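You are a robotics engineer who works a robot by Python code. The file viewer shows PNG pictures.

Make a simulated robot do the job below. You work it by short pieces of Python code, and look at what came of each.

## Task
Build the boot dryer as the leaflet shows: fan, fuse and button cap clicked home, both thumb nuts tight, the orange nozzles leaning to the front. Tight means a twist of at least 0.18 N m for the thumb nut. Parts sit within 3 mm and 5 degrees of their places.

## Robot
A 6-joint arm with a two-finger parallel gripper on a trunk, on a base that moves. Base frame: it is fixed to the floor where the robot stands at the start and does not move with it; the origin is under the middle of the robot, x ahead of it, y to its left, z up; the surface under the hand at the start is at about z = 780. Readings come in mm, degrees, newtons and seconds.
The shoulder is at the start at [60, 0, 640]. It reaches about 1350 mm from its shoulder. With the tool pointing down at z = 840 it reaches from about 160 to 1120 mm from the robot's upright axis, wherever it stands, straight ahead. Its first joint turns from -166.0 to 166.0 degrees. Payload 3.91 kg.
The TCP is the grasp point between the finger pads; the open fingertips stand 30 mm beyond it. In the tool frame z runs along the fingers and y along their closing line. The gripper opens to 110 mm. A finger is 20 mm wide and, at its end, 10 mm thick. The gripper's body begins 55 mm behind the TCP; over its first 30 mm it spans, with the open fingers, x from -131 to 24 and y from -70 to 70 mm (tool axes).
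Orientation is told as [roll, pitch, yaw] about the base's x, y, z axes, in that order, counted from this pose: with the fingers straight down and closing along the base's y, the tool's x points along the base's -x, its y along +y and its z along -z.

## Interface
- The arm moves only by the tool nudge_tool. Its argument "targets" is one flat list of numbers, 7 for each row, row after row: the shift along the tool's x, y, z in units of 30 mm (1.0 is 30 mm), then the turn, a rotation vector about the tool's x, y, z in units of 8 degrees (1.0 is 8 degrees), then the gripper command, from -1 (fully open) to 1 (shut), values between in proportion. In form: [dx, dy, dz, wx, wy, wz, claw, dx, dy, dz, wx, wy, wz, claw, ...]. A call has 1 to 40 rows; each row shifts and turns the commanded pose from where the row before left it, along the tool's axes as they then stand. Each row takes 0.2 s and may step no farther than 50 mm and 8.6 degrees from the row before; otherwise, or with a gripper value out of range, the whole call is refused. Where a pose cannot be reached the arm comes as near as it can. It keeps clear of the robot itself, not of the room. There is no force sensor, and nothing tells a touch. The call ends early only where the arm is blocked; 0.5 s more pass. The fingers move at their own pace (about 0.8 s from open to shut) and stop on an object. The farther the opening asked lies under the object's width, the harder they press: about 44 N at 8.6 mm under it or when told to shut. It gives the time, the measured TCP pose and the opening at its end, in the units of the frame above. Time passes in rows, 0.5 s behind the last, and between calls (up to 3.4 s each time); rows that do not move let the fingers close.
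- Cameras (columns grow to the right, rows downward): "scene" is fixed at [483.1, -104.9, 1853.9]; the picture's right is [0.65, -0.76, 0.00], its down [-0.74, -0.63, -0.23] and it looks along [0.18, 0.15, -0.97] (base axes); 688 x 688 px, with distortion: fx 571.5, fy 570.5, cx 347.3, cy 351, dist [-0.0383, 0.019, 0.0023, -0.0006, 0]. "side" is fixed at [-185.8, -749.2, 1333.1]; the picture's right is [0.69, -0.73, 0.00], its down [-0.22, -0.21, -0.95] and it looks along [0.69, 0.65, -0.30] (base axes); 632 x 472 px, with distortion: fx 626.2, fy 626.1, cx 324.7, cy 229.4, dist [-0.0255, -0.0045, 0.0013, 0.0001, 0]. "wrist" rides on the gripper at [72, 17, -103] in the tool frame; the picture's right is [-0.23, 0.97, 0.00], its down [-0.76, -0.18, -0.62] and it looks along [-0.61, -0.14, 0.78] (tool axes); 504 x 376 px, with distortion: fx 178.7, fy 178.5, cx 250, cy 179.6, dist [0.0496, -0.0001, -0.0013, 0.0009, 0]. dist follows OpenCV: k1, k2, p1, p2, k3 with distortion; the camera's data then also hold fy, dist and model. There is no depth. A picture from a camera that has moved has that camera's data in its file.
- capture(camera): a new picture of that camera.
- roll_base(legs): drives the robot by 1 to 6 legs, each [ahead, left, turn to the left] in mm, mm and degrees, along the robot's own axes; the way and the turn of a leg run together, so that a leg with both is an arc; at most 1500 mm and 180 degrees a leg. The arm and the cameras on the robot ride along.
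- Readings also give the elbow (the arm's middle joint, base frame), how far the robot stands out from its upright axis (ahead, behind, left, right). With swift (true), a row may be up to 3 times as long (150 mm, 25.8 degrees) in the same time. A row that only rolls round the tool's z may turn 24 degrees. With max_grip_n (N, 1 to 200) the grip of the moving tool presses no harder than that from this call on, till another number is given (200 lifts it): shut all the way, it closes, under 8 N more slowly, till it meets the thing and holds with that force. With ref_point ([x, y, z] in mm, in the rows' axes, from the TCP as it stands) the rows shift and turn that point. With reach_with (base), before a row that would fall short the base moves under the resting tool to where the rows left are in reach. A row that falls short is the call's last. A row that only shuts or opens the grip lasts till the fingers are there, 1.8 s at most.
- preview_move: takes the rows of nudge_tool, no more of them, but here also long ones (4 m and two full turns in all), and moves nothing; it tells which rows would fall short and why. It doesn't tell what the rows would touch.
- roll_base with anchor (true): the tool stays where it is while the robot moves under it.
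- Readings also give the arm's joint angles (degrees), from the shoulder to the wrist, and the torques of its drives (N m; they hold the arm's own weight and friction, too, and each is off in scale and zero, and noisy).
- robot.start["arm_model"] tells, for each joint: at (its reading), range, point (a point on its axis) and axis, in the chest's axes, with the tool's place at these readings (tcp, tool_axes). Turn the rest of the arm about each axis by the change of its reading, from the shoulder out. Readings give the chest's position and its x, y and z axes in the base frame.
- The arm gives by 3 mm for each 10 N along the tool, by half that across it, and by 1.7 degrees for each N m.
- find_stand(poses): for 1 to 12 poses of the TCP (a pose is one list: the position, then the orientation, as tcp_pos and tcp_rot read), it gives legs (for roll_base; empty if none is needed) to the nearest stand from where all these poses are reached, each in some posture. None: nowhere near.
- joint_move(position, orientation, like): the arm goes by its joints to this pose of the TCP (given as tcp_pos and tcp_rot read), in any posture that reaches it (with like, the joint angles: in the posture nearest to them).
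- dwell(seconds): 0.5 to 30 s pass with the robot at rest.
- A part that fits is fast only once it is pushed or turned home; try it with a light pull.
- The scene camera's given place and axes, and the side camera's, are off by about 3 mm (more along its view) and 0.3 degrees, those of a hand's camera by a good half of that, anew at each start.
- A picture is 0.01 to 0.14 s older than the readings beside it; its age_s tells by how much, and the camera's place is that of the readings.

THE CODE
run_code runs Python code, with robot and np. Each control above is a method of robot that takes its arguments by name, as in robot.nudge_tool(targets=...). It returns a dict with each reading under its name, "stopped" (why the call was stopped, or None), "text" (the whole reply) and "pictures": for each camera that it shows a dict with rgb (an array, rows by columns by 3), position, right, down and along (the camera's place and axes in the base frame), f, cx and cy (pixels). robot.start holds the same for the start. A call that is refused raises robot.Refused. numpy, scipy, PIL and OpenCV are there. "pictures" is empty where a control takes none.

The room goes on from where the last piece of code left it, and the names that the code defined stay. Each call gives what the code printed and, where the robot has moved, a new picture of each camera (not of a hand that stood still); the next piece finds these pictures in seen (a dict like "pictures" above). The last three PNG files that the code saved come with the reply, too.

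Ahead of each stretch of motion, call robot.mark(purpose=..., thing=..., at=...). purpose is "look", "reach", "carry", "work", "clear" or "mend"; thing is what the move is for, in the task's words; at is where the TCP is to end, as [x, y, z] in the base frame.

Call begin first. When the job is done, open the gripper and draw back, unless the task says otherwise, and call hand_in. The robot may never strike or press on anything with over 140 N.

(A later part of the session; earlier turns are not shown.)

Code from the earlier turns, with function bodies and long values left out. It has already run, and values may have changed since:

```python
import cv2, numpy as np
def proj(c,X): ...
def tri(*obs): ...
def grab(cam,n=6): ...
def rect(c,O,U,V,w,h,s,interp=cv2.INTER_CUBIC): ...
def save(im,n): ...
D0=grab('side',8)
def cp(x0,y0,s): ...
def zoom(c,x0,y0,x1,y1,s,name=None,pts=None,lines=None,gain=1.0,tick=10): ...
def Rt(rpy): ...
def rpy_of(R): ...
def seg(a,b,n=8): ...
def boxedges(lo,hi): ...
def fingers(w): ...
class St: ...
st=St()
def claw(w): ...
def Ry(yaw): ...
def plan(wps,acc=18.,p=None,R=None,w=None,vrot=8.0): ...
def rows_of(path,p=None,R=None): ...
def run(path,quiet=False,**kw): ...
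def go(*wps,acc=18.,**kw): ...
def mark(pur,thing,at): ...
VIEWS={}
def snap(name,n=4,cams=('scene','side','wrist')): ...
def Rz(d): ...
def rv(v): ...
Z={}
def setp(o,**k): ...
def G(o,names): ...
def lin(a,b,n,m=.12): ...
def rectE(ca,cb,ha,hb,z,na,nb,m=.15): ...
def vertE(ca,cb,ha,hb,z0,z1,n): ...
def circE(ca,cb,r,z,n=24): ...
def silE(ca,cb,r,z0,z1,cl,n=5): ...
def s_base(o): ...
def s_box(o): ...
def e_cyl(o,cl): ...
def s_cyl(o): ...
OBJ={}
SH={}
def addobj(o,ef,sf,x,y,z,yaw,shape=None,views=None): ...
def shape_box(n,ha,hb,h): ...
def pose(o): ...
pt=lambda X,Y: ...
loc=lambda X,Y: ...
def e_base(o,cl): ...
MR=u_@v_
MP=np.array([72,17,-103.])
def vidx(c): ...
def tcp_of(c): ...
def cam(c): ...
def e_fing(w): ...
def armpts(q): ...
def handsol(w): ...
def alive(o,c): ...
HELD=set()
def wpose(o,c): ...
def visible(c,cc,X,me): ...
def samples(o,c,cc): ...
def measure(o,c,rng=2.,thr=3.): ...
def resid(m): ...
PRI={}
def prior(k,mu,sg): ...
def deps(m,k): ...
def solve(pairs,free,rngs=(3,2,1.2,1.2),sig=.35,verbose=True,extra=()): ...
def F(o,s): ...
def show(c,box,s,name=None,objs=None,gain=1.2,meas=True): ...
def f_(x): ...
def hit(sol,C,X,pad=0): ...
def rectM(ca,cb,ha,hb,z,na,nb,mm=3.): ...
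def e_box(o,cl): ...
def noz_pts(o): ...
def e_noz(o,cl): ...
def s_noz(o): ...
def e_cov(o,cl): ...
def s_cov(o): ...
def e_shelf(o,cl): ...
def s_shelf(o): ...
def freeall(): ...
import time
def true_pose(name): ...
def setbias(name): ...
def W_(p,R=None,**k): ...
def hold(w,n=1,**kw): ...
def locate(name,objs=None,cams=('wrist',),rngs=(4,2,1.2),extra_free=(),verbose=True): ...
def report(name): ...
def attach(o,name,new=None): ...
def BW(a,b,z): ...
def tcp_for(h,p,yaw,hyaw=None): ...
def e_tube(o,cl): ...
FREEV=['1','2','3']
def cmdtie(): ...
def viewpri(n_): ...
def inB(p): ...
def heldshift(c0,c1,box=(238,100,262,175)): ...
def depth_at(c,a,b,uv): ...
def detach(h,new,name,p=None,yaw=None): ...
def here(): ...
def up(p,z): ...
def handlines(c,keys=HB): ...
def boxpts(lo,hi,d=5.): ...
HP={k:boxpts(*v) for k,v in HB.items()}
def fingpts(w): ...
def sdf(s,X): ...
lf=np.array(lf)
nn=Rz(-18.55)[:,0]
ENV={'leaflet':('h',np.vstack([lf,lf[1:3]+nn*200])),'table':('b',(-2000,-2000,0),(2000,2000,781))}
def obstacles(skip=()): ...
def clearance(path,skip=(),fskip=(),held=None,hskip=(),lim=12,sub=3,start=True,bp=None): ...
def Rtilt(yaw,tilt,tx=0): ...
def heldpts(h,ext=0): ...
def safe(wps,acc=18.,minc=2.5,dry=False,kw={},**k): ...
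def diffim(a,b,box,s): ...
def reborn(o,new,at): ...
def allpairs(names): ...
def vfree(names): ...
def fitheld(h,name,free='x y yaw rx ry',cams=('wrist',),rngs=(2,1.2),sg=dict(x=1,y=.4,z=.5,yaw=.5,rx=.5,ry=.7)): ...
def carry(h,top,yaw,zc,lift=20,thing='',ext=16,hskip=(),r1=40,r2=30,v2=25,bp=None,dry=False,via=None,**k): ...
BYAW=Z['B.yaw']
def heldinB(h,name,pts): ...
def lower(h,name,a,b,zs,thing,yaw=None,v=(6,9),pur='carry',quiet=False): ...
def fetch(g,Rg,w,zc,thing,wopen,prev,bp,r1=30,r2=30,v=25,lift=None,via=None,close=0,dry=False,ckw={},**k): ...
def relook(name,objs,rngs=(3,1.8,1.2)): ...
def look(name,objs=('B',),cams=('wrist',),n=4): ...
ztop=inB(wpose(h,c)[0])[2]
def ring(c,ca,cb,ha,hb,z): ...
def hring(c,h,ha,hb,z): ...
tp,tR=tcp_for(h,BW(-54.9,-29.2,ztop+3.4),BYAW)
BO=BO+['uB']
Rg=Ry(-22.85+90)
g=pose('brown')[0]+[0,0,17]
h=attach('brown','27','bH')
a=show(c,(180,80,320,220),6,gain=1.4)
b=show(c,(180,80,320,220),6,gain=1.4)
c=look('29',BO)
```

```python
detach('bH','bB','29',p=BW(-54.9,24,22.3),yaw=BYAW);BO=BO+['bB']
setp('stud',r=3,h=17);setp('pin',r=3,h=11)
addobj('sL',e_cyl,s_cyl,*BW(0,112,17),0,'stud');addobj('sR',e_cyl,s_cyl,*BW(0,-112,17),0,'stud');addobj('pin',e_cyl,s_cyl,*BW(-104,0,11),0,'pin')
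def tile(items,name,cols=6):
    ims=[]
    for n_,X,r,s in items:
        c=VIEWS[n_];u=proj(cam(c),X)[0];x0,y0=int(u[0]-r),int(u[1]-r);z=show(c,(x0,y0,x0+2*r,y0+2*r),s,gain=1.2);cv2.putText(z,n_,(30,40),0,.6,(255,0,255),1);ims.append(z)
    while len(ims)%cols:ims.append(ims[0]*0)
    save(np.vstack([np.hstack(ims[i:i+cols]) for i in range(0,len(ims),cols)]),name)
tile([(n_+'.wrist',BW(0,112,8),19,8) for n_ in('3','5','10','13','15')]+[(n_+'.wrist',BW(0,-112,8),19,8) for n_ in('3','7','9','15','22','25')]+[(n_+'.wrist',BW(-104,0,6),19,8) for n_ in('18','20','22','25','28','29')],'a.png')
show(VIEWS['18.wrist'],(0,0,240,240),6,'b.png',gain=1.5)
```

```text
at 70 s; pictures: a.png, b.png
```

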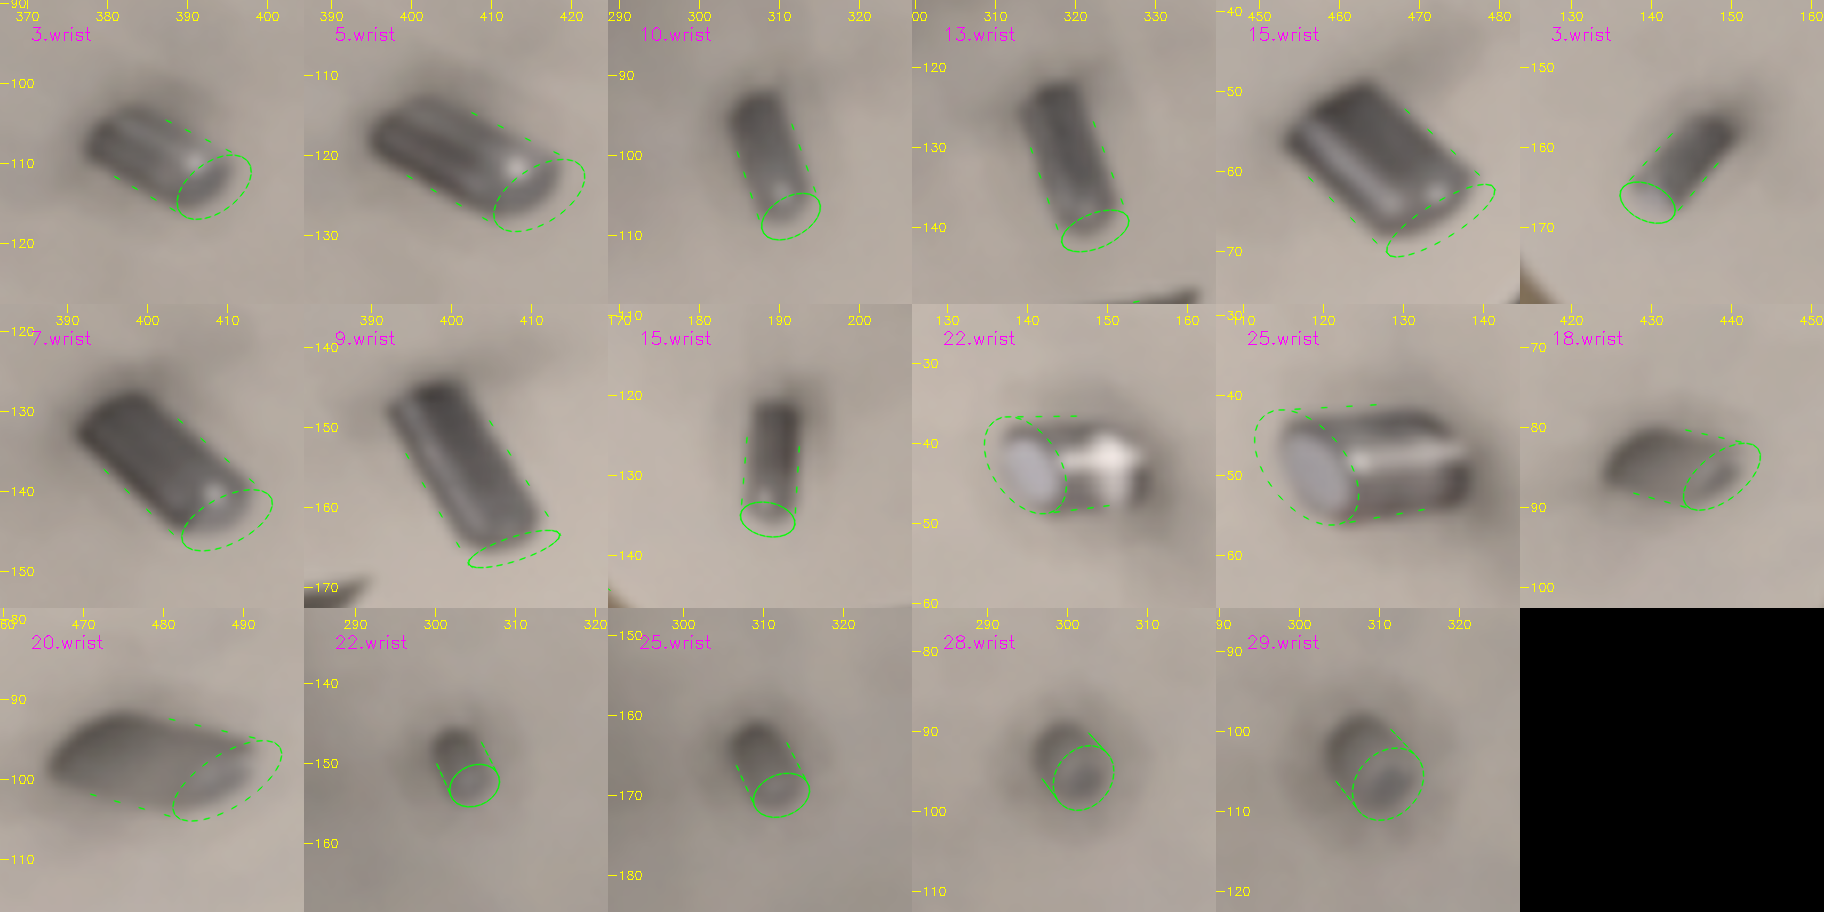

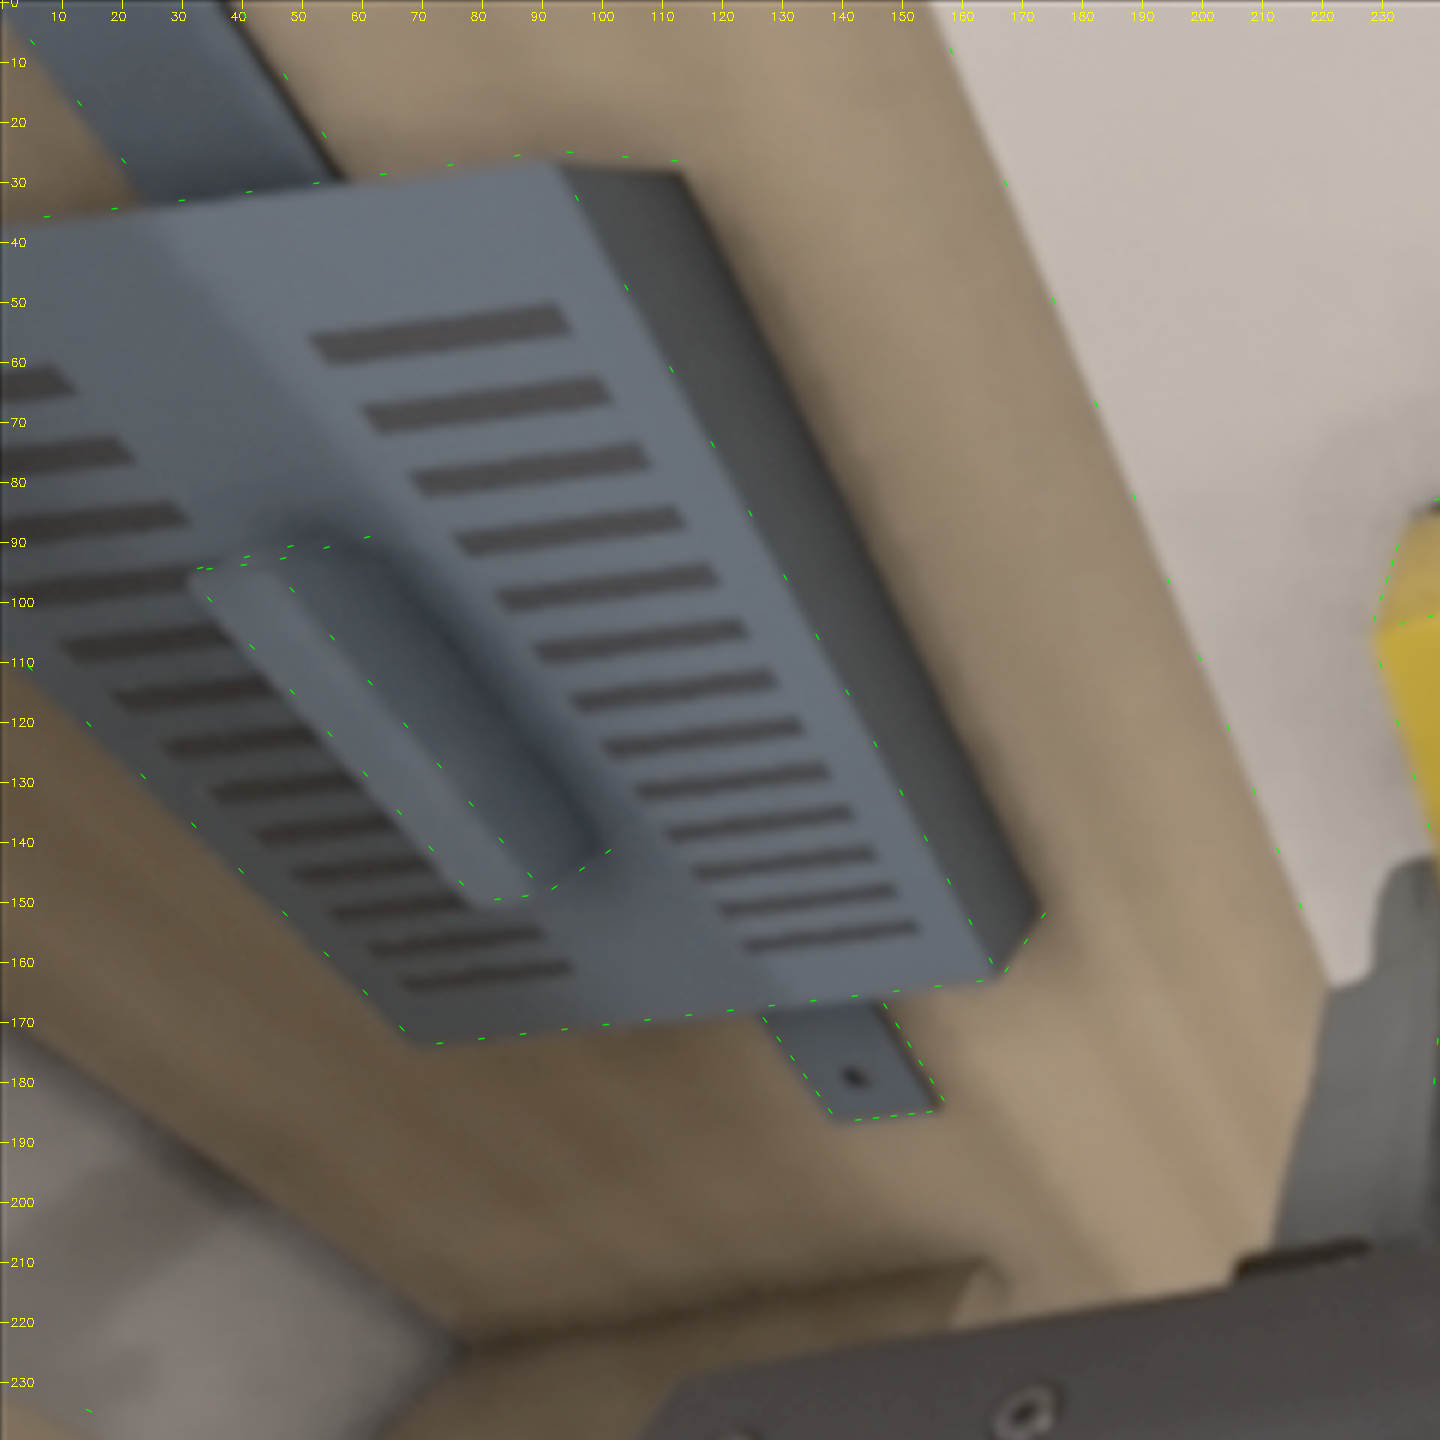

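```python
def e_stud(o,cl):
    r,h=G(SH[o],'r h');return silE(0,0,r,-h+1,-1.5,cl,7)
for o in('sL','sR','pin'):OBJ[o]=(e_stud,s_cyl)
setp('stud',h=16);setp('pin',h=10);Z['sL.z']-=1;Z['sR.z']-=1;Z['pin.z']-=1
Z['cov.et']=4
CALV=['0.scene','1.scene','0.side','1.side','0.wrist','1.wrist','2.wrist','3.wrist','3.scene','5.wrist','8.wrist','8.side','10.wrist','10.side','13.wrist','15.wrist','17.wrist','17.side','18.wrist','18.side','20.wrist','22.wrist','22.side','27.wrist','28.wrist','29.wrist']
FREEV[:]=['1','2','3','8','10','15','17','18','22','27','28']
free=freeall()+vfree(CALV)+F('bias','x y z rx ry rz')+[k for o in('hL','hR','fB','uB','h2b') for k in F(o,'x y z yaw')]+F('fanB','x y z')+[k for o in('sL','sR','pin') for k in F(o,'x y')]+['stud.r','pin.r']
for k in list(PRI):
    if k.split('.')[0] in HELD:del PRI[k]
t=time.time();solve(allpairs(CALV),free,rngs=(1.8,1.2),extra=[cmdtie]);print(time.time()-t)
for o in('sL','sR','pin','hL','hR','fB','uB','fanB','cov'):print(o,inB(pose(o)[0]).round(2))
for n_ in FREEV:report(n_)
```

```text
0.24), '1.scene': (1030, 0.18), '0.side': (1104, 0.16), '1.side': (711, 0.16), '0.wrist': (883, 0.29), '1.wrist': (282, 0.28), '2.wrist': (179, 0.3), '3.wrist': (317, 0.17), '3.scene': (986, 0.22), '5.wrist': (242, 0.16), '8.wrist': (472, 0.29), '8.side': (891, 0.16), '10.wrist': (394, 0.25), '10.side': (1008, 0.16), '13.wrist': (297, 0.27), '15.wrist': (478, 0.24), '17.wrist': (171, 0.4), '17.side': (769, 0.15), '18.wrist': (271, 0.17), '18.side': (919, 0.15), '20.wrist': (221, 0.17), '22.wrist': (234, 0.19), '22.side': (930, 0.17), '27.wrist': (97, 0.44), '28.wrist': (253, 0.2), '29.wrist': (230, 0.18)}
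cscene x=-3.04(0.77) y=-4.27(0.66) z=5.63(0.76) rx=-0.22(0.03) ry=-0.25(0.04) rz=-0.01(0.04)
cside x=-0.65(0.91) y=2.16(0.85) z=5.33(0.56) rx=-0.04(0.01) ry=-0.04(0.04) rz=-0.03(0.02)
cwrist x=0.38(0.11) y=0.14(0.09) z=-0.81(0.29) rx=0.05(0.04) ry=0.14(0.04) rz=-0.21(0.04)
fin hx=9.51(0.05) tip=29.86(0.27) dw=0.62(0.02)
B x=729.87(0.26) y=284.29(0.25) z=841.49(0.35) yaw=-19.11(0.04) a0=-129.90(0.10) a1=100.02(0.09) hb=150.15(0.11) well=39.84(0.04) Hb=56.01(0.06) Hl=32.21(0.07) Ht=6.30(0.04) Fa=55.08(0.10) Fl=42.36(0.12) Ft=4.91(0.09) Ta=-54.79(0.06) Tb=24.01(0.06) Tha=7.27(0.03) Thb=16.36(0.05) Ua=-54.86(0.07) Ub=-29.97(0.06) Uha=6.37(0.04) Uhb=9.34(0.05) Sf=-54.85(0.06) Sr=55.06(0.08) Sb=117.95(0.09) Sha=13.89(0.03) Shb=16.89(0.03)
T1 x=577.84(0.28) y=-13.48(0.28) z=797.83(0.36) yaw=-22.92(0.05) ha=74.87(0.08) hb=144.60(0.12)
T2 x=739.18(0.33) y=-127.61(0.32) z=810.30(0.36) yaw=-19.24(0.06) ha=64.00(0.11) hb=149.70(0.13)
filt x=613.13(0.29) y=-44.97(0.29) z=838.94(0.36) yaw=-23.05(0.11) ha=4.86(0.04) hb=41.85(0.09)
brown x=577.06(0.28) y=-2.23(0.27) z=828.93(0.36) yaw=-22.65(0.24) ha=6.85(0.05) hb=15.88(0.07)
fuse x=557.61(0.29) y=-48.27(0.29) z=826.87(0.37) yaw=-22.12(0.49) ha=5.77(0.06) hb=8.80(0.06)
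h1 x=623.40(0.26) y=43.14(0.25) z=838.70(0.35) yaw=-22.82(0.12)
h2 x=640.95(0.26) y=84.64(0.25) z=838.55(0.35) yaw=-22.69(0.19)
g1 x=668.99(0.36) y=-225.98(0.36) z=810.55(2.01) yaw=-18.33(0.26)
g2 x=706.74(0.32) y=-116.67(0.31) z=810.55(2.01) yaw=-19.74(0.19)
o1 x=688.31(0.35) y=-171.32(0.34) z=809.50(2.01) yaw=-19.14(0.16)
o2 x=725.86(0.30) y=-61.67(0.30) z=811.08(2.01) yaw=-19.55(0.15)
t1 x=732.92(0.37) y=-248.19(0.37) z=936.59(0.36) yaw=-19.35(0.22)
t2 x=751.77(0.36) y=-193.70(0.35) z=936.67(0.36) yaw=-19.26(0.19)
t3 x=770.77(0.34) y=-138.85(0.33) z=936.81(0.36) yaw=-18.96(0.18)
t4 x=790.05(0.33) y=-84.00(0.31) z=936.64(0.36) yaw=-18.95(0.21)
t5 x=809.16(0.32) y=-29.39(0.30) z=936.40(0.37) yaw=-19.70(0.25)
t6 x=744.72(0.28) y=-7.23(0.28) z=936.37(0.35) yaw=-19.68(0.19)
fan x=514.34(0.32) y=-96.59(0.31) z=841.50(0.38) r=10.59(0.03)
cap x=537.94(0.27) y=17.99(0.27) z=816.89(0.36) r=12.38(0.03)
nA x=572.72(0.26) y=106.23(0.26) z=819.80(0.36)
nB x=587.96(0.31) y=-127.92(0.31) z=819.99(0.36)
heat ha=31.64(0.04) hb=5.90(0.02)
nut r=12.95(0.03)
tube ha=16.66(0.05) hb=19.84(0.04) ia=13.95(0.04) ib=16.76(0.06)
teal ha=16.74(0.08) hb=20.21(0.07) h1=26.01(2.01) h2=85.08(2.01) ta=6.97(0.07) tb=10.91(0.07)
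oran ha=16.42(0.09) hb=20.10(0.07) h1=29.21(2.01) h2=83.12(2.01) ta=9.56(0.08) tb=16.37(0.10) off=-42.08(0.15)
cov x=950.69(0.35) y=163.07(0.31) z=777.38(0.39) yaw=-24.29(0.05) ha=70.47(0.13) hb=70.79(0.08) h=34.72(0.14) ea=17.22(0.09) eb=129.06(0.16) ka=7.06(0.11) kb=29.42(0.19) kh=55.73(0.16)
sh x=907.89(0.36) z=952.06(0.37) yaw=-18.66(0.04) t=23.60(0.10)
v0 x=-0.63(0.30) y=1.26(0.29) z=1.11(0.30) rx=-0.13(0.04) ry=0.09(0.05) rz=0.09(0.04)
v1 x=-0.47(0.32) y=1.34(0.31) z=0.77(0.28) rx=-0.07(0.06) ry=0.11(0.05) rz=-0.11(0.04)
v10 x=0.20(0.29) y=0.25(0.29) z=0.86(0.25) rx=-0.04(0.04) ry=0.09(0.05) rz=-0.04(0.04)
v13 x=-0.72(0.28) y=-1.64(0.29) z=-0.84(0.25) rx=-0.12(0.04) ry=0.04(0.05) rz=-0.05(0.04)
v15 x=-0.13(0.26) y=1.39(0.26) z=0.28(0.24) rx=-0.12(0.04) ry=-0.07(0.05) rz=-0.04(0.04)
v17 x=0.51(0.28) y=-0.31(0.29) z=-0.66(0.26) rx=0.03(0.07) ry=0.01(0.08) rz=-0.01(0.05)
v18 x=-0.29(0.27) y=-0.06(0.27) z=0.46(0.25) rx=0.01(0.06) ry=0.13(0.05) rz=0.04(0.04)
v2 x=0.43(0.32) y=0.23(0.31) z=-0.62(0.30) rx=0.08(0.08) ry=-0.08(0.06) rz=0.03(0.05)
v20 x=1.12(0.27) y=-1.07(0.26) z=-0.12(0.25) rx=-0.03(0.06) ry=0.12(0.05) rz=-0.06(0.04)
v22 x=1.11(0.25) y=-0.12(0.26) z=-1.78(0.26) rx=-0.05(0.06) ry=0.07(0.05) rz=0.02(0.04)
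v27 x=-0.29(0.29) y=-0.69(0.31) z=0.25(0.29) rx=-0.17(0.09) ry=0.00(0.10) rz=-0.24(0.07)
v28 x=0.27(0.27) y=-0.94(0.27) z=0.60(0.26) rx=0.08(0.06) ry=0.00(0.05) rz=-0.28(0.05)
v29 x=0.13(0.27) y=-0.89(0.26) z=-0.33(0.26) rx=0.03(0.07) ry=0.15(0.05) rz=-0.04(0.05)
v3 x=-0.61(0.26) y=1.98(0.27) z=-0.99(0.25) rx=-0.10(0.04) ry=-0.07(0.05) rz=-0.02(0.04)
v5 x=-0.17(0.26) y=-0.18(0.27) z=0.66(0.25) rx=-0.01(0.04) ry=0.08(0.06) rz=0.16(0.04)
v8 x=-0.04(0.26) y=-0.57(0.25) z=-0.58(0.25) rx=-0.08(0.04) ry=0.01(0.05) rz=0.12(0.04)
bias x=-2.47(0.30) y=0.47(0.30) z=1.66(0.30) rx=-0.15(0.05) ry=0.04(0.05) rz=0.02(0.06)
hL x=748.45(0.30) y=336.94(0.28) z=864.81(0.37) yaw=-18.81(0.17)
hR x=711.21(0.26) y=231.38(0.25) z=865.07(0.36) yaw=-19.21(0.07)
fB x=782.28(0.37) y=266.01(0.27) z=864.57(0.43) yaw=-18.82(0.13)
uB x=668.46(0.35) y=273.89(0.28) z=861.27(1.26) yaw=-19.35(1.06)
h2b x=640.55(0.37) y=84.39(0.28) z=838.69(0.38) yaw=-23.09(0.23)
fanB x=729.74(0.27) y=284.25(0.26) z=863.29(0.35)
sL x=766.46(0.32) y=390.05(0.30)
sR x=693.35(0.25) y=178.37(0.24)
pin x=631.72(0.26) y=318.47(0.28) r=3.04(0.03)
stud r=2.89(0.02)
50.26259756088257
sL [-4.000e-02  1.119e+02  1.557e+01]
sR [   0.17 -112.04   15.57]
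pin [-103.93    0.17    9.57]
hL [ 0.32 55.83 23.32]
hR [ -0.31 -56.1   23.58]
fB [55.51 -0.12 23.07]
uB [-54.62 -29.93  19.77]
fanB [-0.1  -0.09 21.8 ]
cov [248.34 -42.27 -64.12]
1 true [511.03 -95.66 897.17] [ -0.21  -0.22 -23.  ] | true-read [-0.47  1.34  0.77] | true-cmd [-1.97  0.34  2.17] [-0.27 -0.12 -0.01] | given cam in true tool [  72.91   16.37 -103.77] [-0.01 -0.15 -0.16]
2 true [514.53 -96.47 851.88] [  0.1    0.36 -22.97] | true-read [ 0.43  0.23 -0.62] | true-cmd [-1.79  0.62  2.47] [-0.03 -0.    0.05] | given cam in true tool [  72.16   17.09 -104.34] [ 0.07  0.05 -0.08]
3 true [728.79 283.28 899.91] [ -0.18   0.1  -18.92] | true-read [-0.61  1.98 -0.99] | true-cmd [-2.15  0.96  1.23] [-0.24  0.05  0.13] | given cam in true tool [  73.72   16.25 -103.51] [-0.06 -0.04 -0.02]
8 true [629.96  87.63 893.52] [ -0.18 -24.92 -22.74] | true-read [-0.04 -0.57 -0.58] | true-cmd [-2.64 -0.43  1.57] [-0.17  0.11  0.09] | given cam in true tool [  72.75   17.69 -104.73] [-0.   -0.03 -0.18]
10 true [736.2  340.55 915.56] [ -0.07 -25.03 -19.01] | true-read [0.2  0.25 0.86] | true-cmd [-3.72  0.16  0.34] [-0.17 -0.07  0.  ] | given cam in true tool [  73.12   19.17 -104.63] [-0.02 -0.08 -0.04]
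15 true [701.37 235.89 915.28] [ -0.11 -24.8  -18.79] | true-read [-0.13  1.39  0.28] | true-cmd [-3.04  1.16  0.9 ] [-0.19  0.08  0.34] | given cam in true tool [  72.14   16.38 -104.56] [-0.11 -0.03 -0.26]
17 true [613.61 -44.51 854.64] [ 2.000e-02 -2.000e-02  6.669e+01] | true-read [ 0.51 -0.31 -0.66] | true-cmd [-1.94  0.32  2.42] [-0.02  0.06 -0.06] | given cam in true tool [  70.97   17.8  -103.58] [ 0.04 -0.08 -0.01]
18 true [782.51 265.84 919.36] [ 0.13  0.24 70.74] | true-read [-0.29 -0.06  0.46] | true-cmd [-2.4  -0.17  2.36] [-0.23  0.2  -0.09] | given cam in true tool [  71.41   18.33 -102.81] [-0.04 -0.02 -0.15]
22 true [668.41 274.88 906.12] [5.000e-02 7.000e-02 7.092e+01] | true-read [ 1.11 -0.12 -1.78] | true-cmd [-2.63  1.24  1.77] [-0.15  0.07  0.05] | given cam in true tool [  72.54   17.07 -104.18] [ 0.08 -0.01 -0.1 ]
27 true [576.51  -1.49 845.05] [ 4.000e-02 -1.400e-01  6.716e+01] | true-read [-0.29 -0.69  0.25] | true-cmd [-2.52  0.43  1.81] [ 0.05  0.08 -0.04] | given cam in true tool [  72.68   17.1  -104.82] [ 0.04 -0.28 -0.04]
28 true [686.07 325.56 907.9 ] [-1.700e-01  2.000e-02  7.072e+01] | true-read [ 0.27 -0.94  0.6 ] | true-cmd [-2.39  0.57  1.23] [-0.18 -0.05 -0.21] | given cam in true tool [  71.67   17.41 -103.73] [-0.01 -0.32  0.06]
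at 70 s; pictures: none, as the robot has not moved
```

```python
setp('cov',z=781.5,h=30.6,kh=51.6,et=3)
solve([('cov',VIEWS[n_]) for n_ in('1.scene','3.scene','18.wrist','19.wrist','20.wrist','28.wrist','22.wrist','10.wrist','15.wrist','0.side')],F('cov','x y yaw ha hb h ea eb et ka kb kh'),rngs=(2,1.2))
setp('fB',**dict(zip('xyz',BW(55.1,0,23.6))))
cp_,cR_=pose('cov');cy=Z['cov.yaw']
for th in(10,14,17,20,23,26):
  for zt in(40,44):
    for da in(0,-3):
      Rg=Rtilt(cy+180,-th);tip=cp_+cR_@[da,0,zt];g=tip-Rg[:,2]*26
      print(th,zt,da,clearance([(g,Rg,74)],start=False,sub=1,lim=16,bp=np.zeros(3)))
zoom(VIEWS['28.wrist'],0,100,140,240,9,'a.png',gain=1.8)
```

```text
{'1.scene': (94, 0.19), '3.scene': (97, 0.2), '18.wrist': (88, 0.21), '19.wrist': (80, 0.61), '20.wrist': (71, 0.21), '28.wrist': (37, 0.23), '22.wrist': (55, 0.19), '10.wrist': (27, 0.3), '15.wrist': (29, 0.3), '0.side': (22, 0.11)}
cov x=950.61(0.11) y=163.01(0.06) yaw=-24.35(0.04) ha=70.45(0.11) hb=70.74(0.06) h=30.71(0.11) ea=17.08(0.10) eb=128.66(0.16) et=0.57(0.16) ka=7.05(0.10) kb=29.54(0.15) kh=51.88(0.14)
10 40 0 {('cam', 'sh'): (-3.5, 0), ('flange', 'sh'): (-0.5, 0), ('body', 'sh'): (0.2, 0), ('fing', 'cov'): (3.6, 0), ('body', 'leaflet'): (7.7, 0), ('cam', 'leaflet'): (12.0, 0)}
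10 40 -3 {('cam', 'sh'): (-3.3, 0), ('flange', 'sh'): (2.0, 0), ('body', 'sh'): (3.2, 0), ('fing', 'cov'): (3.6, 0), ('body', 'leaflet'): (7.9, 0), ('cam', 'leaflet'): (12.3, 0)}
10 44 0 {('body', 'sh'): (-0.6, 0), ('cam', 'sh'): (0.5, 0), ('flange', 'sh'): (3.2, 0), ('body', 'leaflet'): (6.8, 0), ('fing', 'cov'): (7.5, 0), ('cam', 'leaflet'): (12.0, 0)}
10 44 -3 {('cam', 'sh'): (0.5, 0), ('body', 'sh'): (2.4, 0), ('flange', 'sh'): (4.1, 0), ('fing', 'cov'): (7.5, 0), ('body', 'leaflet'): (8.8, 0), ('cam', 'leaflet'): (12.3, 0)}
14 40 0 {('cam', 'sh'): (-1.3, 0), ('fing', 'cov'): (3.0, 0), ('body', 'sh'): (7.2, 0), ('flange', 'sh'): (8.1, 0), ('body', 'leaflet'): (11.9, 0), ('cam', 'leaflet'): (13.0, 0)}
14 40 -3 {('cam', 'sh'): (-0.2, 0), ('fing', 'cov'): (3.0, 0), ('body', 'sh'): (10.0, 0), ('flange', 'sh'): (11.1, 0), ('body', 'leaflet'): (12.8, 0), ('cam', 'leaflet'): (13.3, 0)}
14 44 0 {('cam', 'sh'): (2.7, 0), ('body', 'sh'): (6.6, 0), ('fing', 'cov'): (7.0, 0), ('flange', 'sh'): (9.1, 0), ('body', 'leaflet'): (10.4, 0), ('cam', 'leaflet'): (13.1, 0)}
14 44 -3 {('cam', 'sh'): (2.8, 0), ('fing', 'cov'): (7.0, 0), ('body', 'sh'): (9.2, 0), ('flange', 'sh'): (11.8, 0), ('body', 'leaflet'): (12.8, 0), ('cam', 'leaflet'): (13.4, 0)}
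17 40 0 {('cam', 'sh'): (0.6, 0), ('fing', 'cov'): (2.5, 0), ('brown', 'B'): (9.0, 0), ('body', 'sh'): (12.4, 0), ('body', 'leaflet'): (13.3, 0), ('cam', 'leaflet'): (13.8, 0), ('flange', 'sh'): (14.9, 0)}
17 40 -3 {('cam', 'sh'): (2.0, 0), ('fing', 'cov'): (2.5, 0), ('brown', 'B'): (9.0, 0), ('cam', 'leaflet'): (14.1, 0), ('body', 'sh'): (15.3, 0), ('body', 'leaflet'): (15.9, 0)}
17 44 0 {('cam', 'sh'): (4.6, 0), ('fing', 'cov'): (6.5, 0), ('body', 'sh'): (11.2, 0), ('brown', 'B'): (13.0, 0), ('body', 'leaflet'): (13.9, 0), ('cam', 'leaflet'): (13.9, 0), ('flange', 'sh'): (15.4, 0)}
17 44 -3 {('cam', 'sh'): (5.6, 0), ('fing', 'cov'): (6.5, 0), ('brown', 'B'): (13.0, 0), ('body', 'sh'): (14.1, 0), ('cam', 'leaflet'): (14.2, 0), ('body', 'leaflet'): (14.3, 0)}
20 40 0 {('brown', 'B'): (1.2, 0), ('fing', 'cov'): (2.1, 0), ('cam', 'sh'): (3.7, 0), ('cam', 'leaflet'): (14.6, 0)}
20 40 -3 {('brown', 'B'): (1.2, 0), ('fing', 'cov'): (2.1, 0), ('cam', 'sh'): (4.5, 0), ('cam', 'leaflet'): (14.9, 0)}
20 44 0 {('brown', 'B'): (5.2, 0), ('fing', 'cov'): (6.1, 0), ('cam', 'sh'): (7.1, 0), ('cam', 'leaflet'): (14.7, 0)}
20 44 -3 {('brown', 'B'): (5.2, 0), ('fing', 'cov'): (6.1, 0), ('cam', 'sh'): (8.4, 0), ('cam', 'leaflet'): (15.0, 0)}
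23 40 0 {('brown', 'B'): (-4.7, 0), ('fing', 'cov'): (1.7, 0), ('cam', 'sh'): (6.8, 0), ('cam', 'leaflet'): (15.4, 0)}
23 40 -3 {('brown', 'B'): (-6.6, 0), ('fing', 'cov'): (1.7, 0), ('cam', 'sh'): (7.7, 0), ('cam', 'leaflet'): (15.8, 0)}
23 44 0 {('brown', 'B'): (-2.6, 0), ('fing', 'cov'): (5.7, 0), ('cam', 'sh'): (10.2, 0), ('cam', 'leaflet'): (15.5, 0)}
23 44 -3 {('brown', 'B'): (-2.6, 0), ('fing', 'cov'): (5.7, 0), ('cam', 'sh'): (11.4, 0), ('cam', 'leaflet'): (15.8, 0)}
26 40 0 {('brown', 'B'): (-7.2, 0), ('fing', 'cov'): (1.3, 0), ('cam', 'sh'): (9.9, 0)}
26 40 -3 {('brown', 'B'): (-10.2, 0), ('fing', 'cov'): (1.3, 0), ('cam', 'sh'): (11.3, 0), ('brown', 'fB'): (13.7, 0)}
26 44 0 {('brown', 'B'): (-6.2, 0), ('fing', 'cov'): (5.3, 0), ('cam', 'sh'): (13.6, 0)}
26 44 -3 {('brown', 'B'): (-8.1, 0), ('fing', 'cov'): (5.3, 0), ('cam', 'sh'): (14.8, 0), ('brown', 'fB'): (15.5, 0)}
at 70 s; pictures: a.png
```

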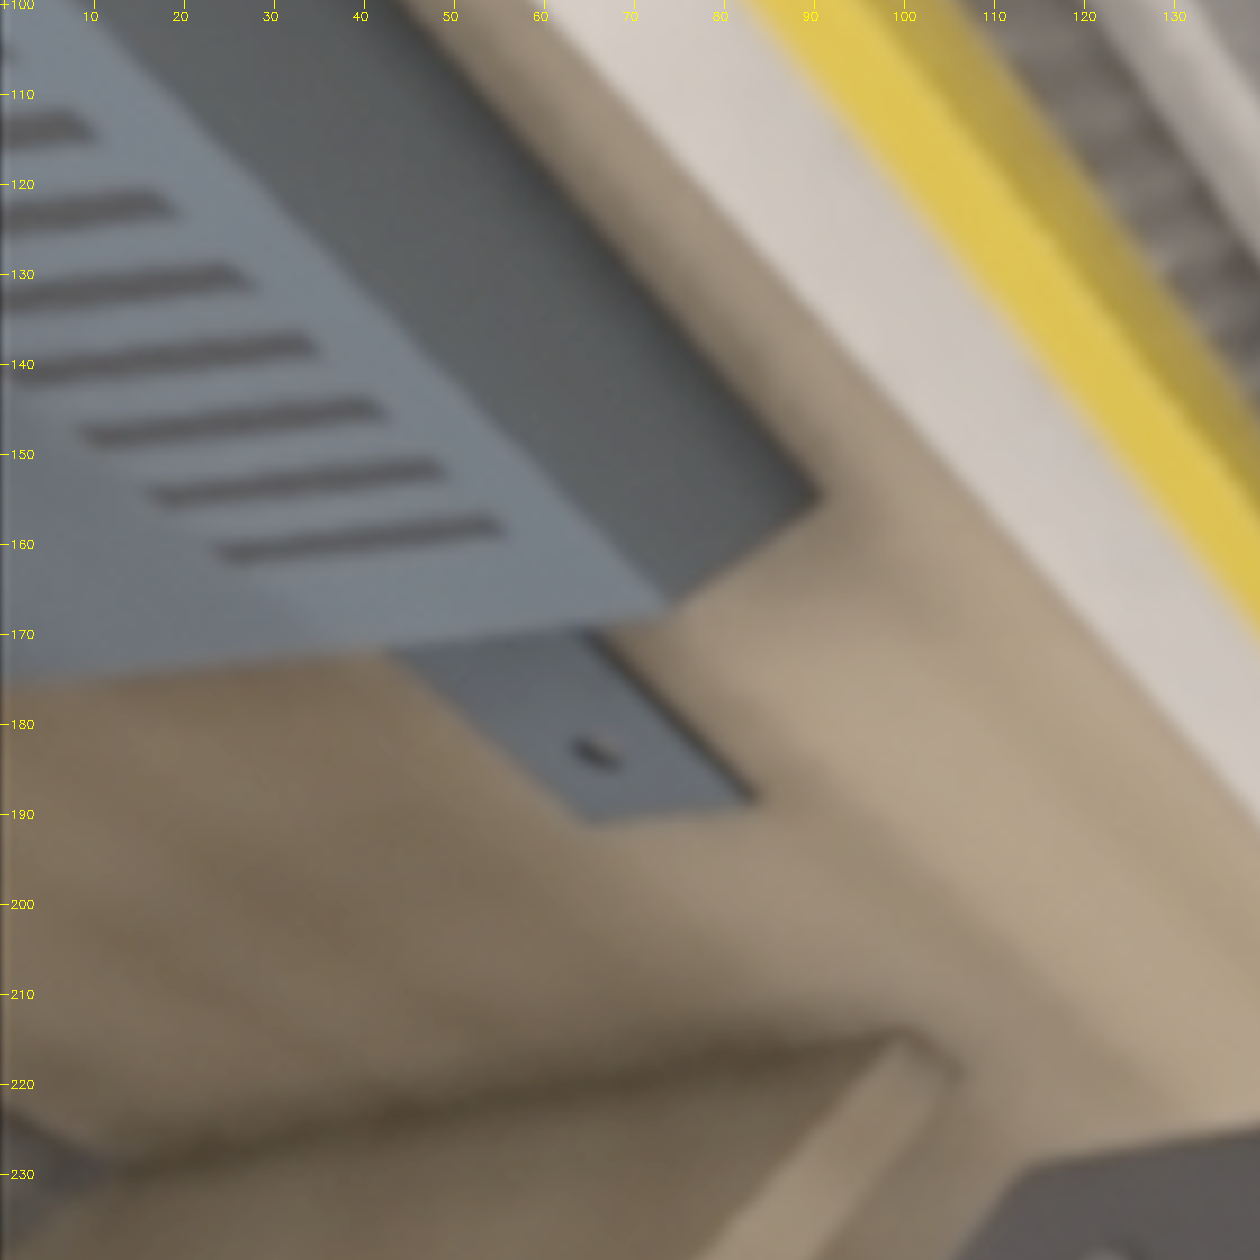

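```python
def zat(c,X,uv):
    zs=np.arange(770,800,.1);d=np.linalg.norm(proj(cam(c),[[X[0],X[1],z] for z in zs])-uv,axis=1);return round(zs[d.argmin()],1),round(d.min(),1)
cp_,cR_=pose('cov')
print(zat(VIEWS['18.wrist'],cp_+cR_@[-70.5,-70.7,0],(113.3,28.7)),zat(VIEWS['18.wrist'],cp_+cR_@[-70.5,70.7,0],(173.7,151.5)),zat(VIEWS['28.wrist'],cp_+cR_@[-70.5,70.7,0],(91.2,154.7)),zat(D0,cp_+cR_@[-70.5,-70.7,0],(359.7,280)))
camE=[e@MR+MP for e in boxedges((-11.5,-11.5,-25),(11.5,11.5,-1))]
print(np.vstack(camE).min(0),np.vstack(camE).max(0))
ims=[];im2=[]
for n_ in('0.side','1.side','3.side','8.side','10.side','17.side','18.side','28.side'):
    c=VIEWS[n_];p,R=tcp_of(c);cc=cam(c);u=proj(cc,p+R@[80,18,-112])[0];x0,y0=int(u[0]-20),int(u[1]-20)
    ims.append(zoom(c,x0,y0,x0+40,y0+40,11,gain=1.8,lines=[proj(cc,e@R.T+p) for e in camE]))
    u=proj(cc,p+R@[-110,0,-75])[0];x0,y0=int(u[0]-31),int(u[1]-31)
    im2.append(zoom(c,x0,y0,x0+62,y0+62,7,gain=1.5,lines=handlines(c,['brown'])))
save(np.vstack([np.hstack(ims[:4]),np.hstack(ims[4:])]),'a.png');save(np.vstack([np.hstack(im2[:4]),np.hstack(im2[4:])]),'b.png')
```

```text
(np.float64(780.1), np.float64(1.3)) (np.float64(779.7), np.float64(0.2)) (np.float64(781.0), np.float64(0.8)) (np.float64(781.7), np.float64(0.7))
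[  61.22829686    3.9134859  -129.74585574] [ 98.5243116   33.79289366 -96.60403559]
at 70 s; pictures: a.png, b.png
```

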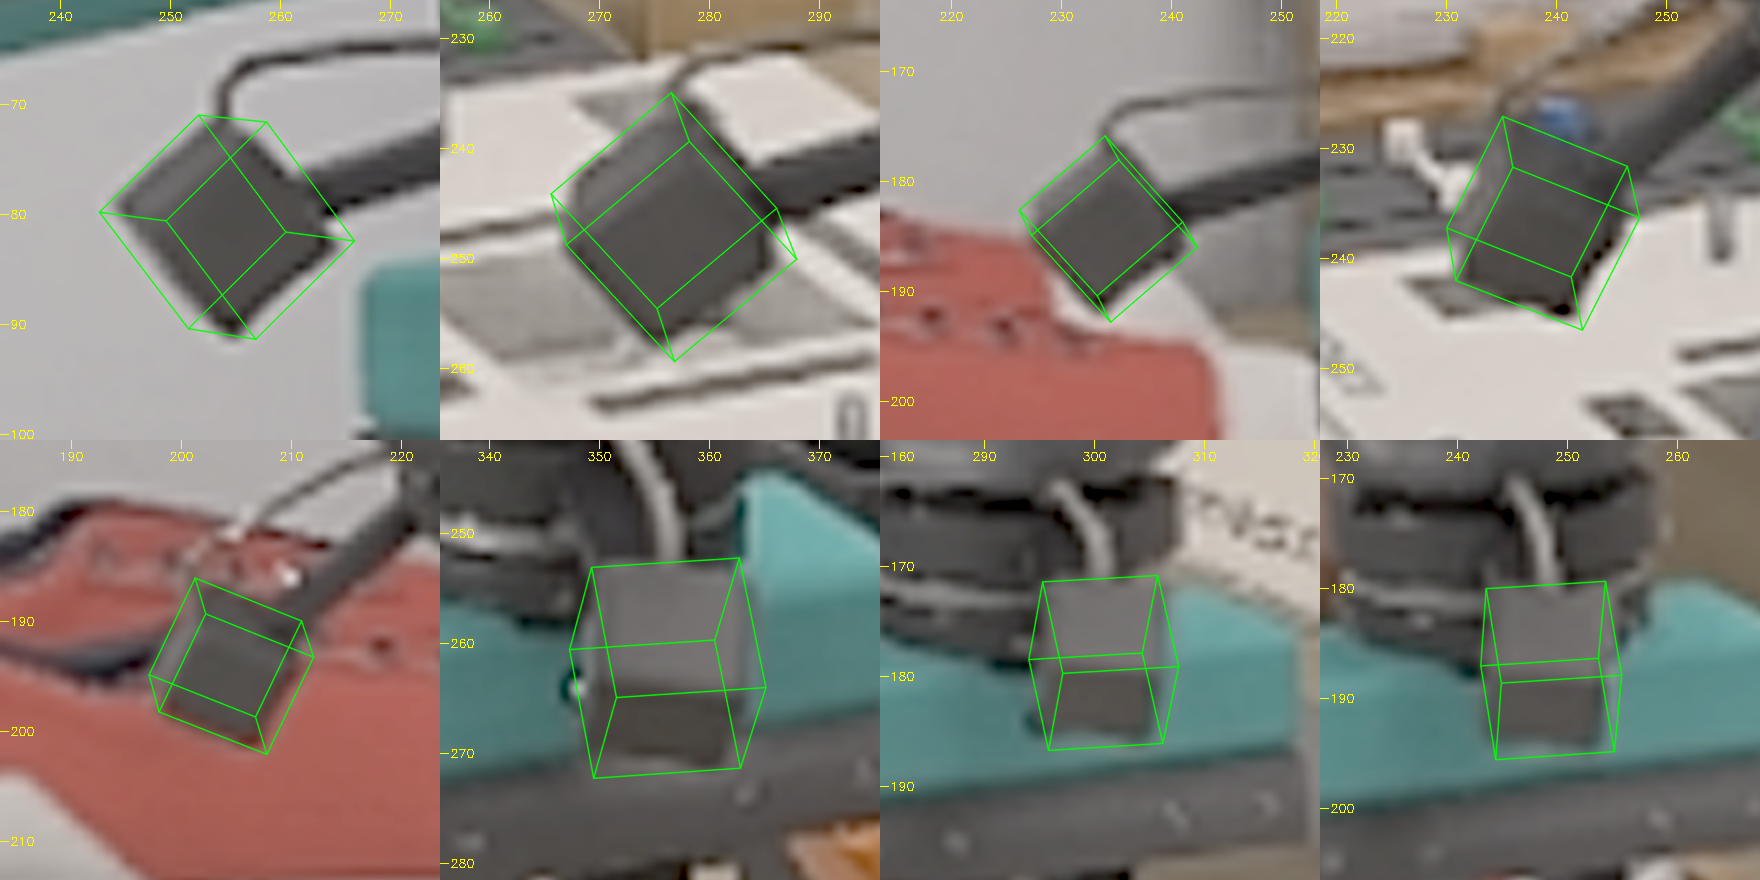

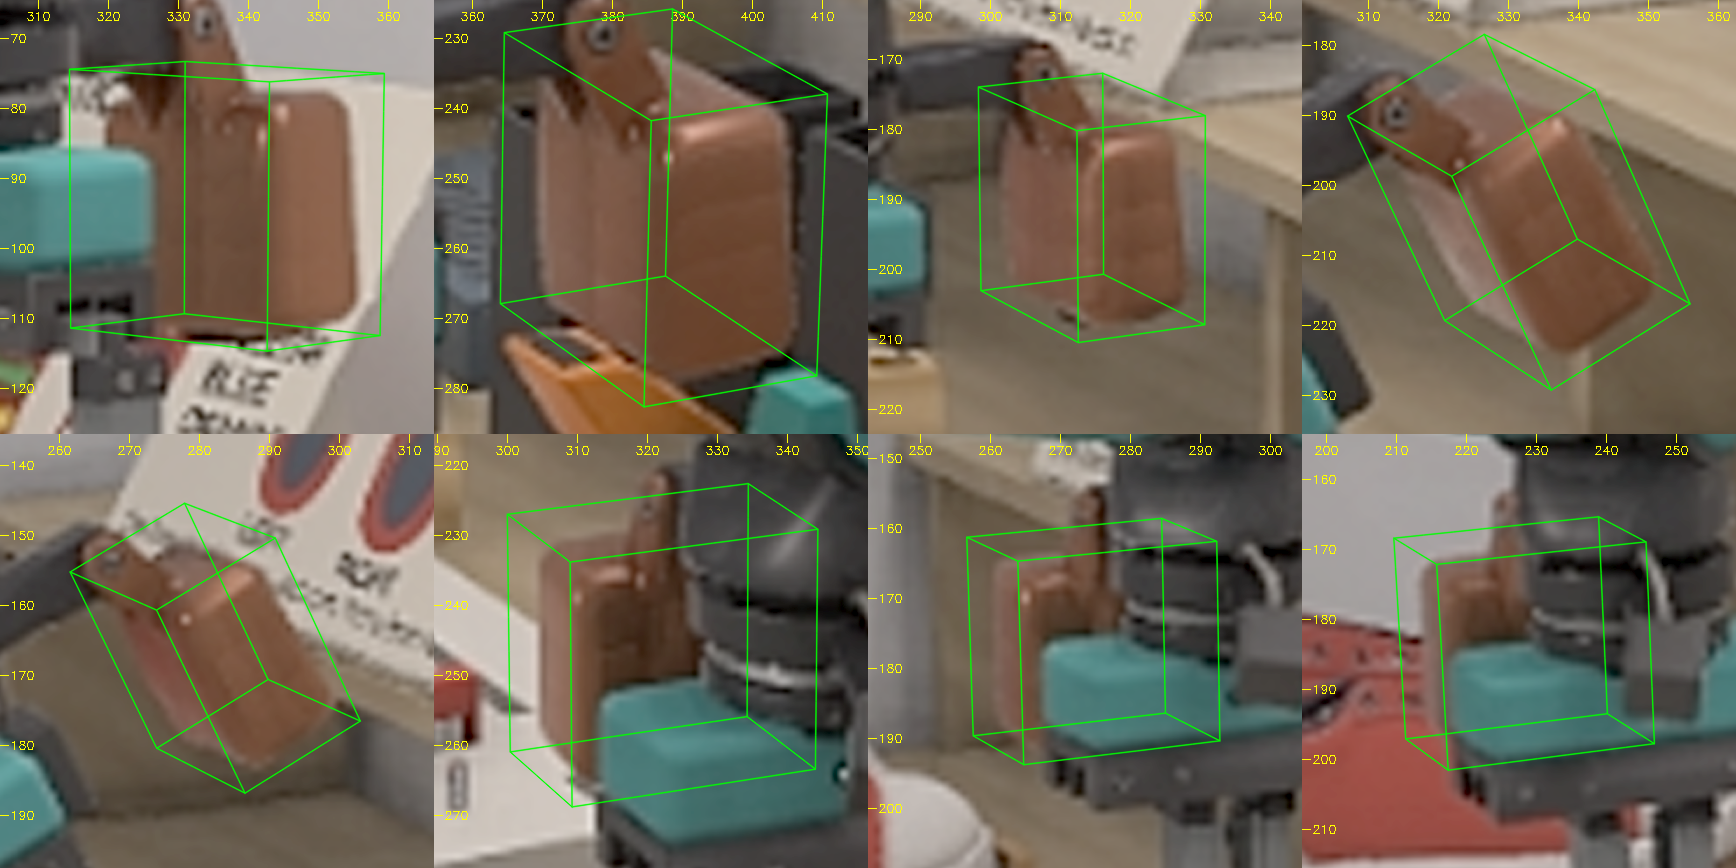

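```python
HP['cam']=np.vstack([boxpts((-12,-12,-25),(12,12,0),4)@MR+MP,boxpts((35,0,-140),(85,25,-108))])
setp('cov',z=780.3,h=31.9,kh=53.1,et=1.9);ENV['table']=('b',(-2000,-2000,0),(2000,2000,780.3))
cp_,cR_=pose('cov');cy=Z['cov.yaw']
Rc=Rtilt(cy+180,-17);gc=cp_+cR_@[-1,0,43]-Rc[:,2]*26
print(clearance([(gc,Rc,76)],start=False,sub=1,lim=20,bp=np.zeros(3)))
st.bR=rv((-.15,.04,0));p=here()
pre=gc-Rc[:,2]*32
hold_w=26;old=st.bp.copy();w1=[W_(up(p,925),r=35)];st.bp=np.array([-2.8,.3,1.5]);st.w=hold_w
path=plan(w1+[W_(gc-Rc[:,2]*95,Rc,w=76,r=50),W_(pre,v=22)]);print(len(path),clearance(path,lim=15));print(robot.preview_move(targets=rows_of(path))['text'])
cl=clearance(path)
if min(v[0] for v in cl.values())>4:
    mark('clear','brown block',up(p,925));hold(hold_w,quiet=True);mark('reach','cover',gc);run(path)
    c=look('30',['cov','sh','B'],cams=('wrist','side','scene'))
    show(c,(0,0,504,230),3.4,'a.png',gain=1.5);zoom(VIEWS['30.side'],290,130,440,290,8,'b.png',gain=1.5,lines=handlines(VIEWS['30.side'],['brown','body']))
```

```text
{('fing', 'cov'): (4.4, 0), ('cam', 'sh'): (10.4, 0), ('brown', 'B'): (10.8, 0), ('body', 'sh'): (13.0, 0), ('body', 'leaflet'): (15.1, 0), ('flange', 'sh'): (16.0, 0), ('cam', 'leaflet'): (16.7, 0)}
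17 {('fing', 'bB'): (5.4, 0), ('fing', 'B'): (7.6, 0), ('body', 'leaflet'): (14.3, 16)}
every row is in reach
t 74.9 rows 17 tcp [935.2, 169.8, 878.5] [0.1, 17.0, 155.6] w 76.4 err [-1.8 -0.3  1.2] [-0.24  0.08 -0.07] tq [1.64, -63.66, 0.49, -15.51, -0.01, -0.41, 0.02] 
Traceback (most recent call last):
  File "code44", line 14, in <module>
    c=look('30',['cov','sh','B'],cams=('wrist','side','scene'))
  File "code35", line 15, in look
    snap(name,n=n,cams=cams);viewpri(name);return relook(name,objs)
                                                  ~~~~~~^^^^^^^^^^^
  File "code35", line 11, in relook
    setp('v'+name,**dict(zip('x y z rx ry rz'.split(),best[1])));p,R=tcp_of(c);r=best[2]
                                                      ~~~~^^^
TypeError: 'NoneType' object is not subscriptable
at 75 s; pictures: scene, wrist, side
```

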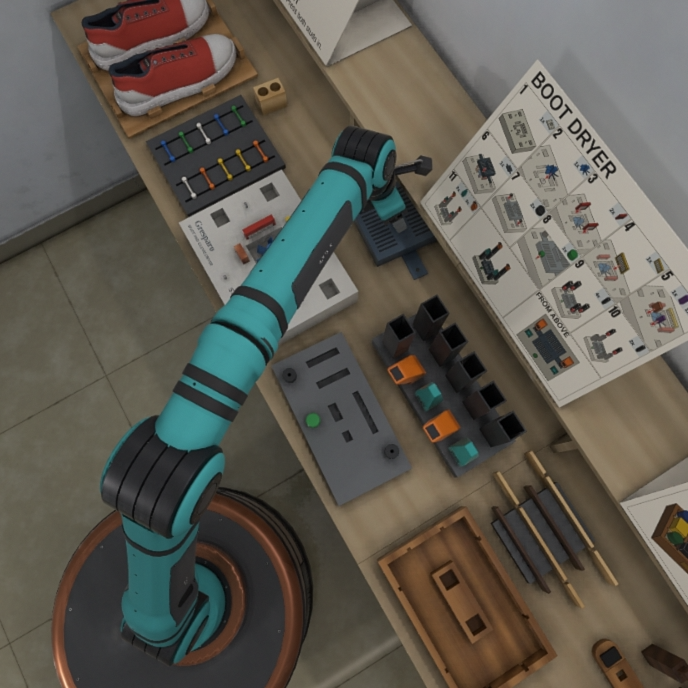

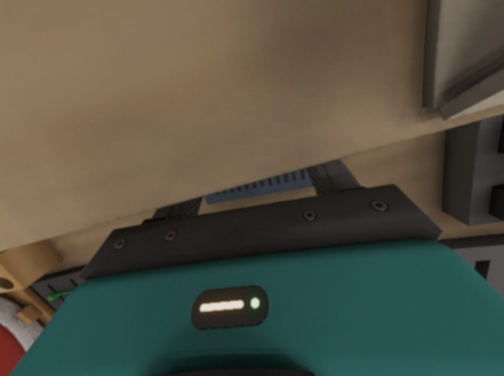

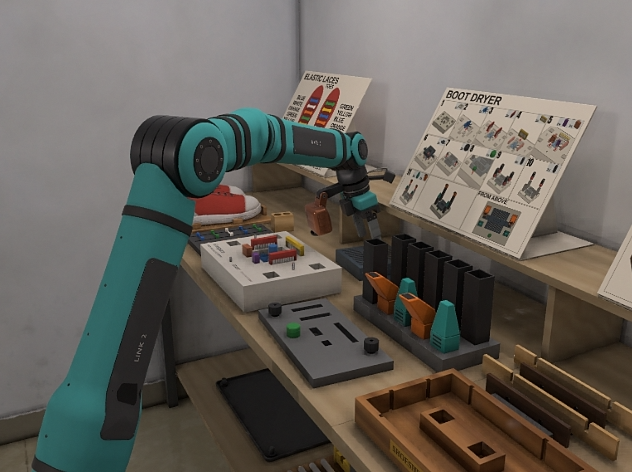

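```python
c=VIEWS['30.wrist'];d=c['pc']+st.bp-c['p'];setp('v30',x=d[0]*.6,y=d[1]*.6,z=d[2]*.6,rx=0,ry=0,rz=0)
sp_,sR=pose('sh');cc=cam(c)
ln=[proj(cc,seg(sp_+sR@[0,30,0],sp_+sR@[0,330,0],40)),proj(cc,seg(lf[1],lf[1]+nn*120,20))]
zoom(c,0,0,504,300,3.2,'a.png',lines=ln)
show(VIEWS['30.side'],(290,130,440,290),8,'b.png',gain=1.5);show(VIEWS['30.scene'],(335,140,455,290),8,'c.png',gain=1.5)
```

```text
code5:18: RuntimeWarning: invalid value encountered in cast
  q=(T(l)*16).astype(np.int32); cv2.polylines(z,[q],False,(0,255,0),1,cv2.LINE_AA,4)
at 75 s; pictures: a.png, b.png, c.png
```

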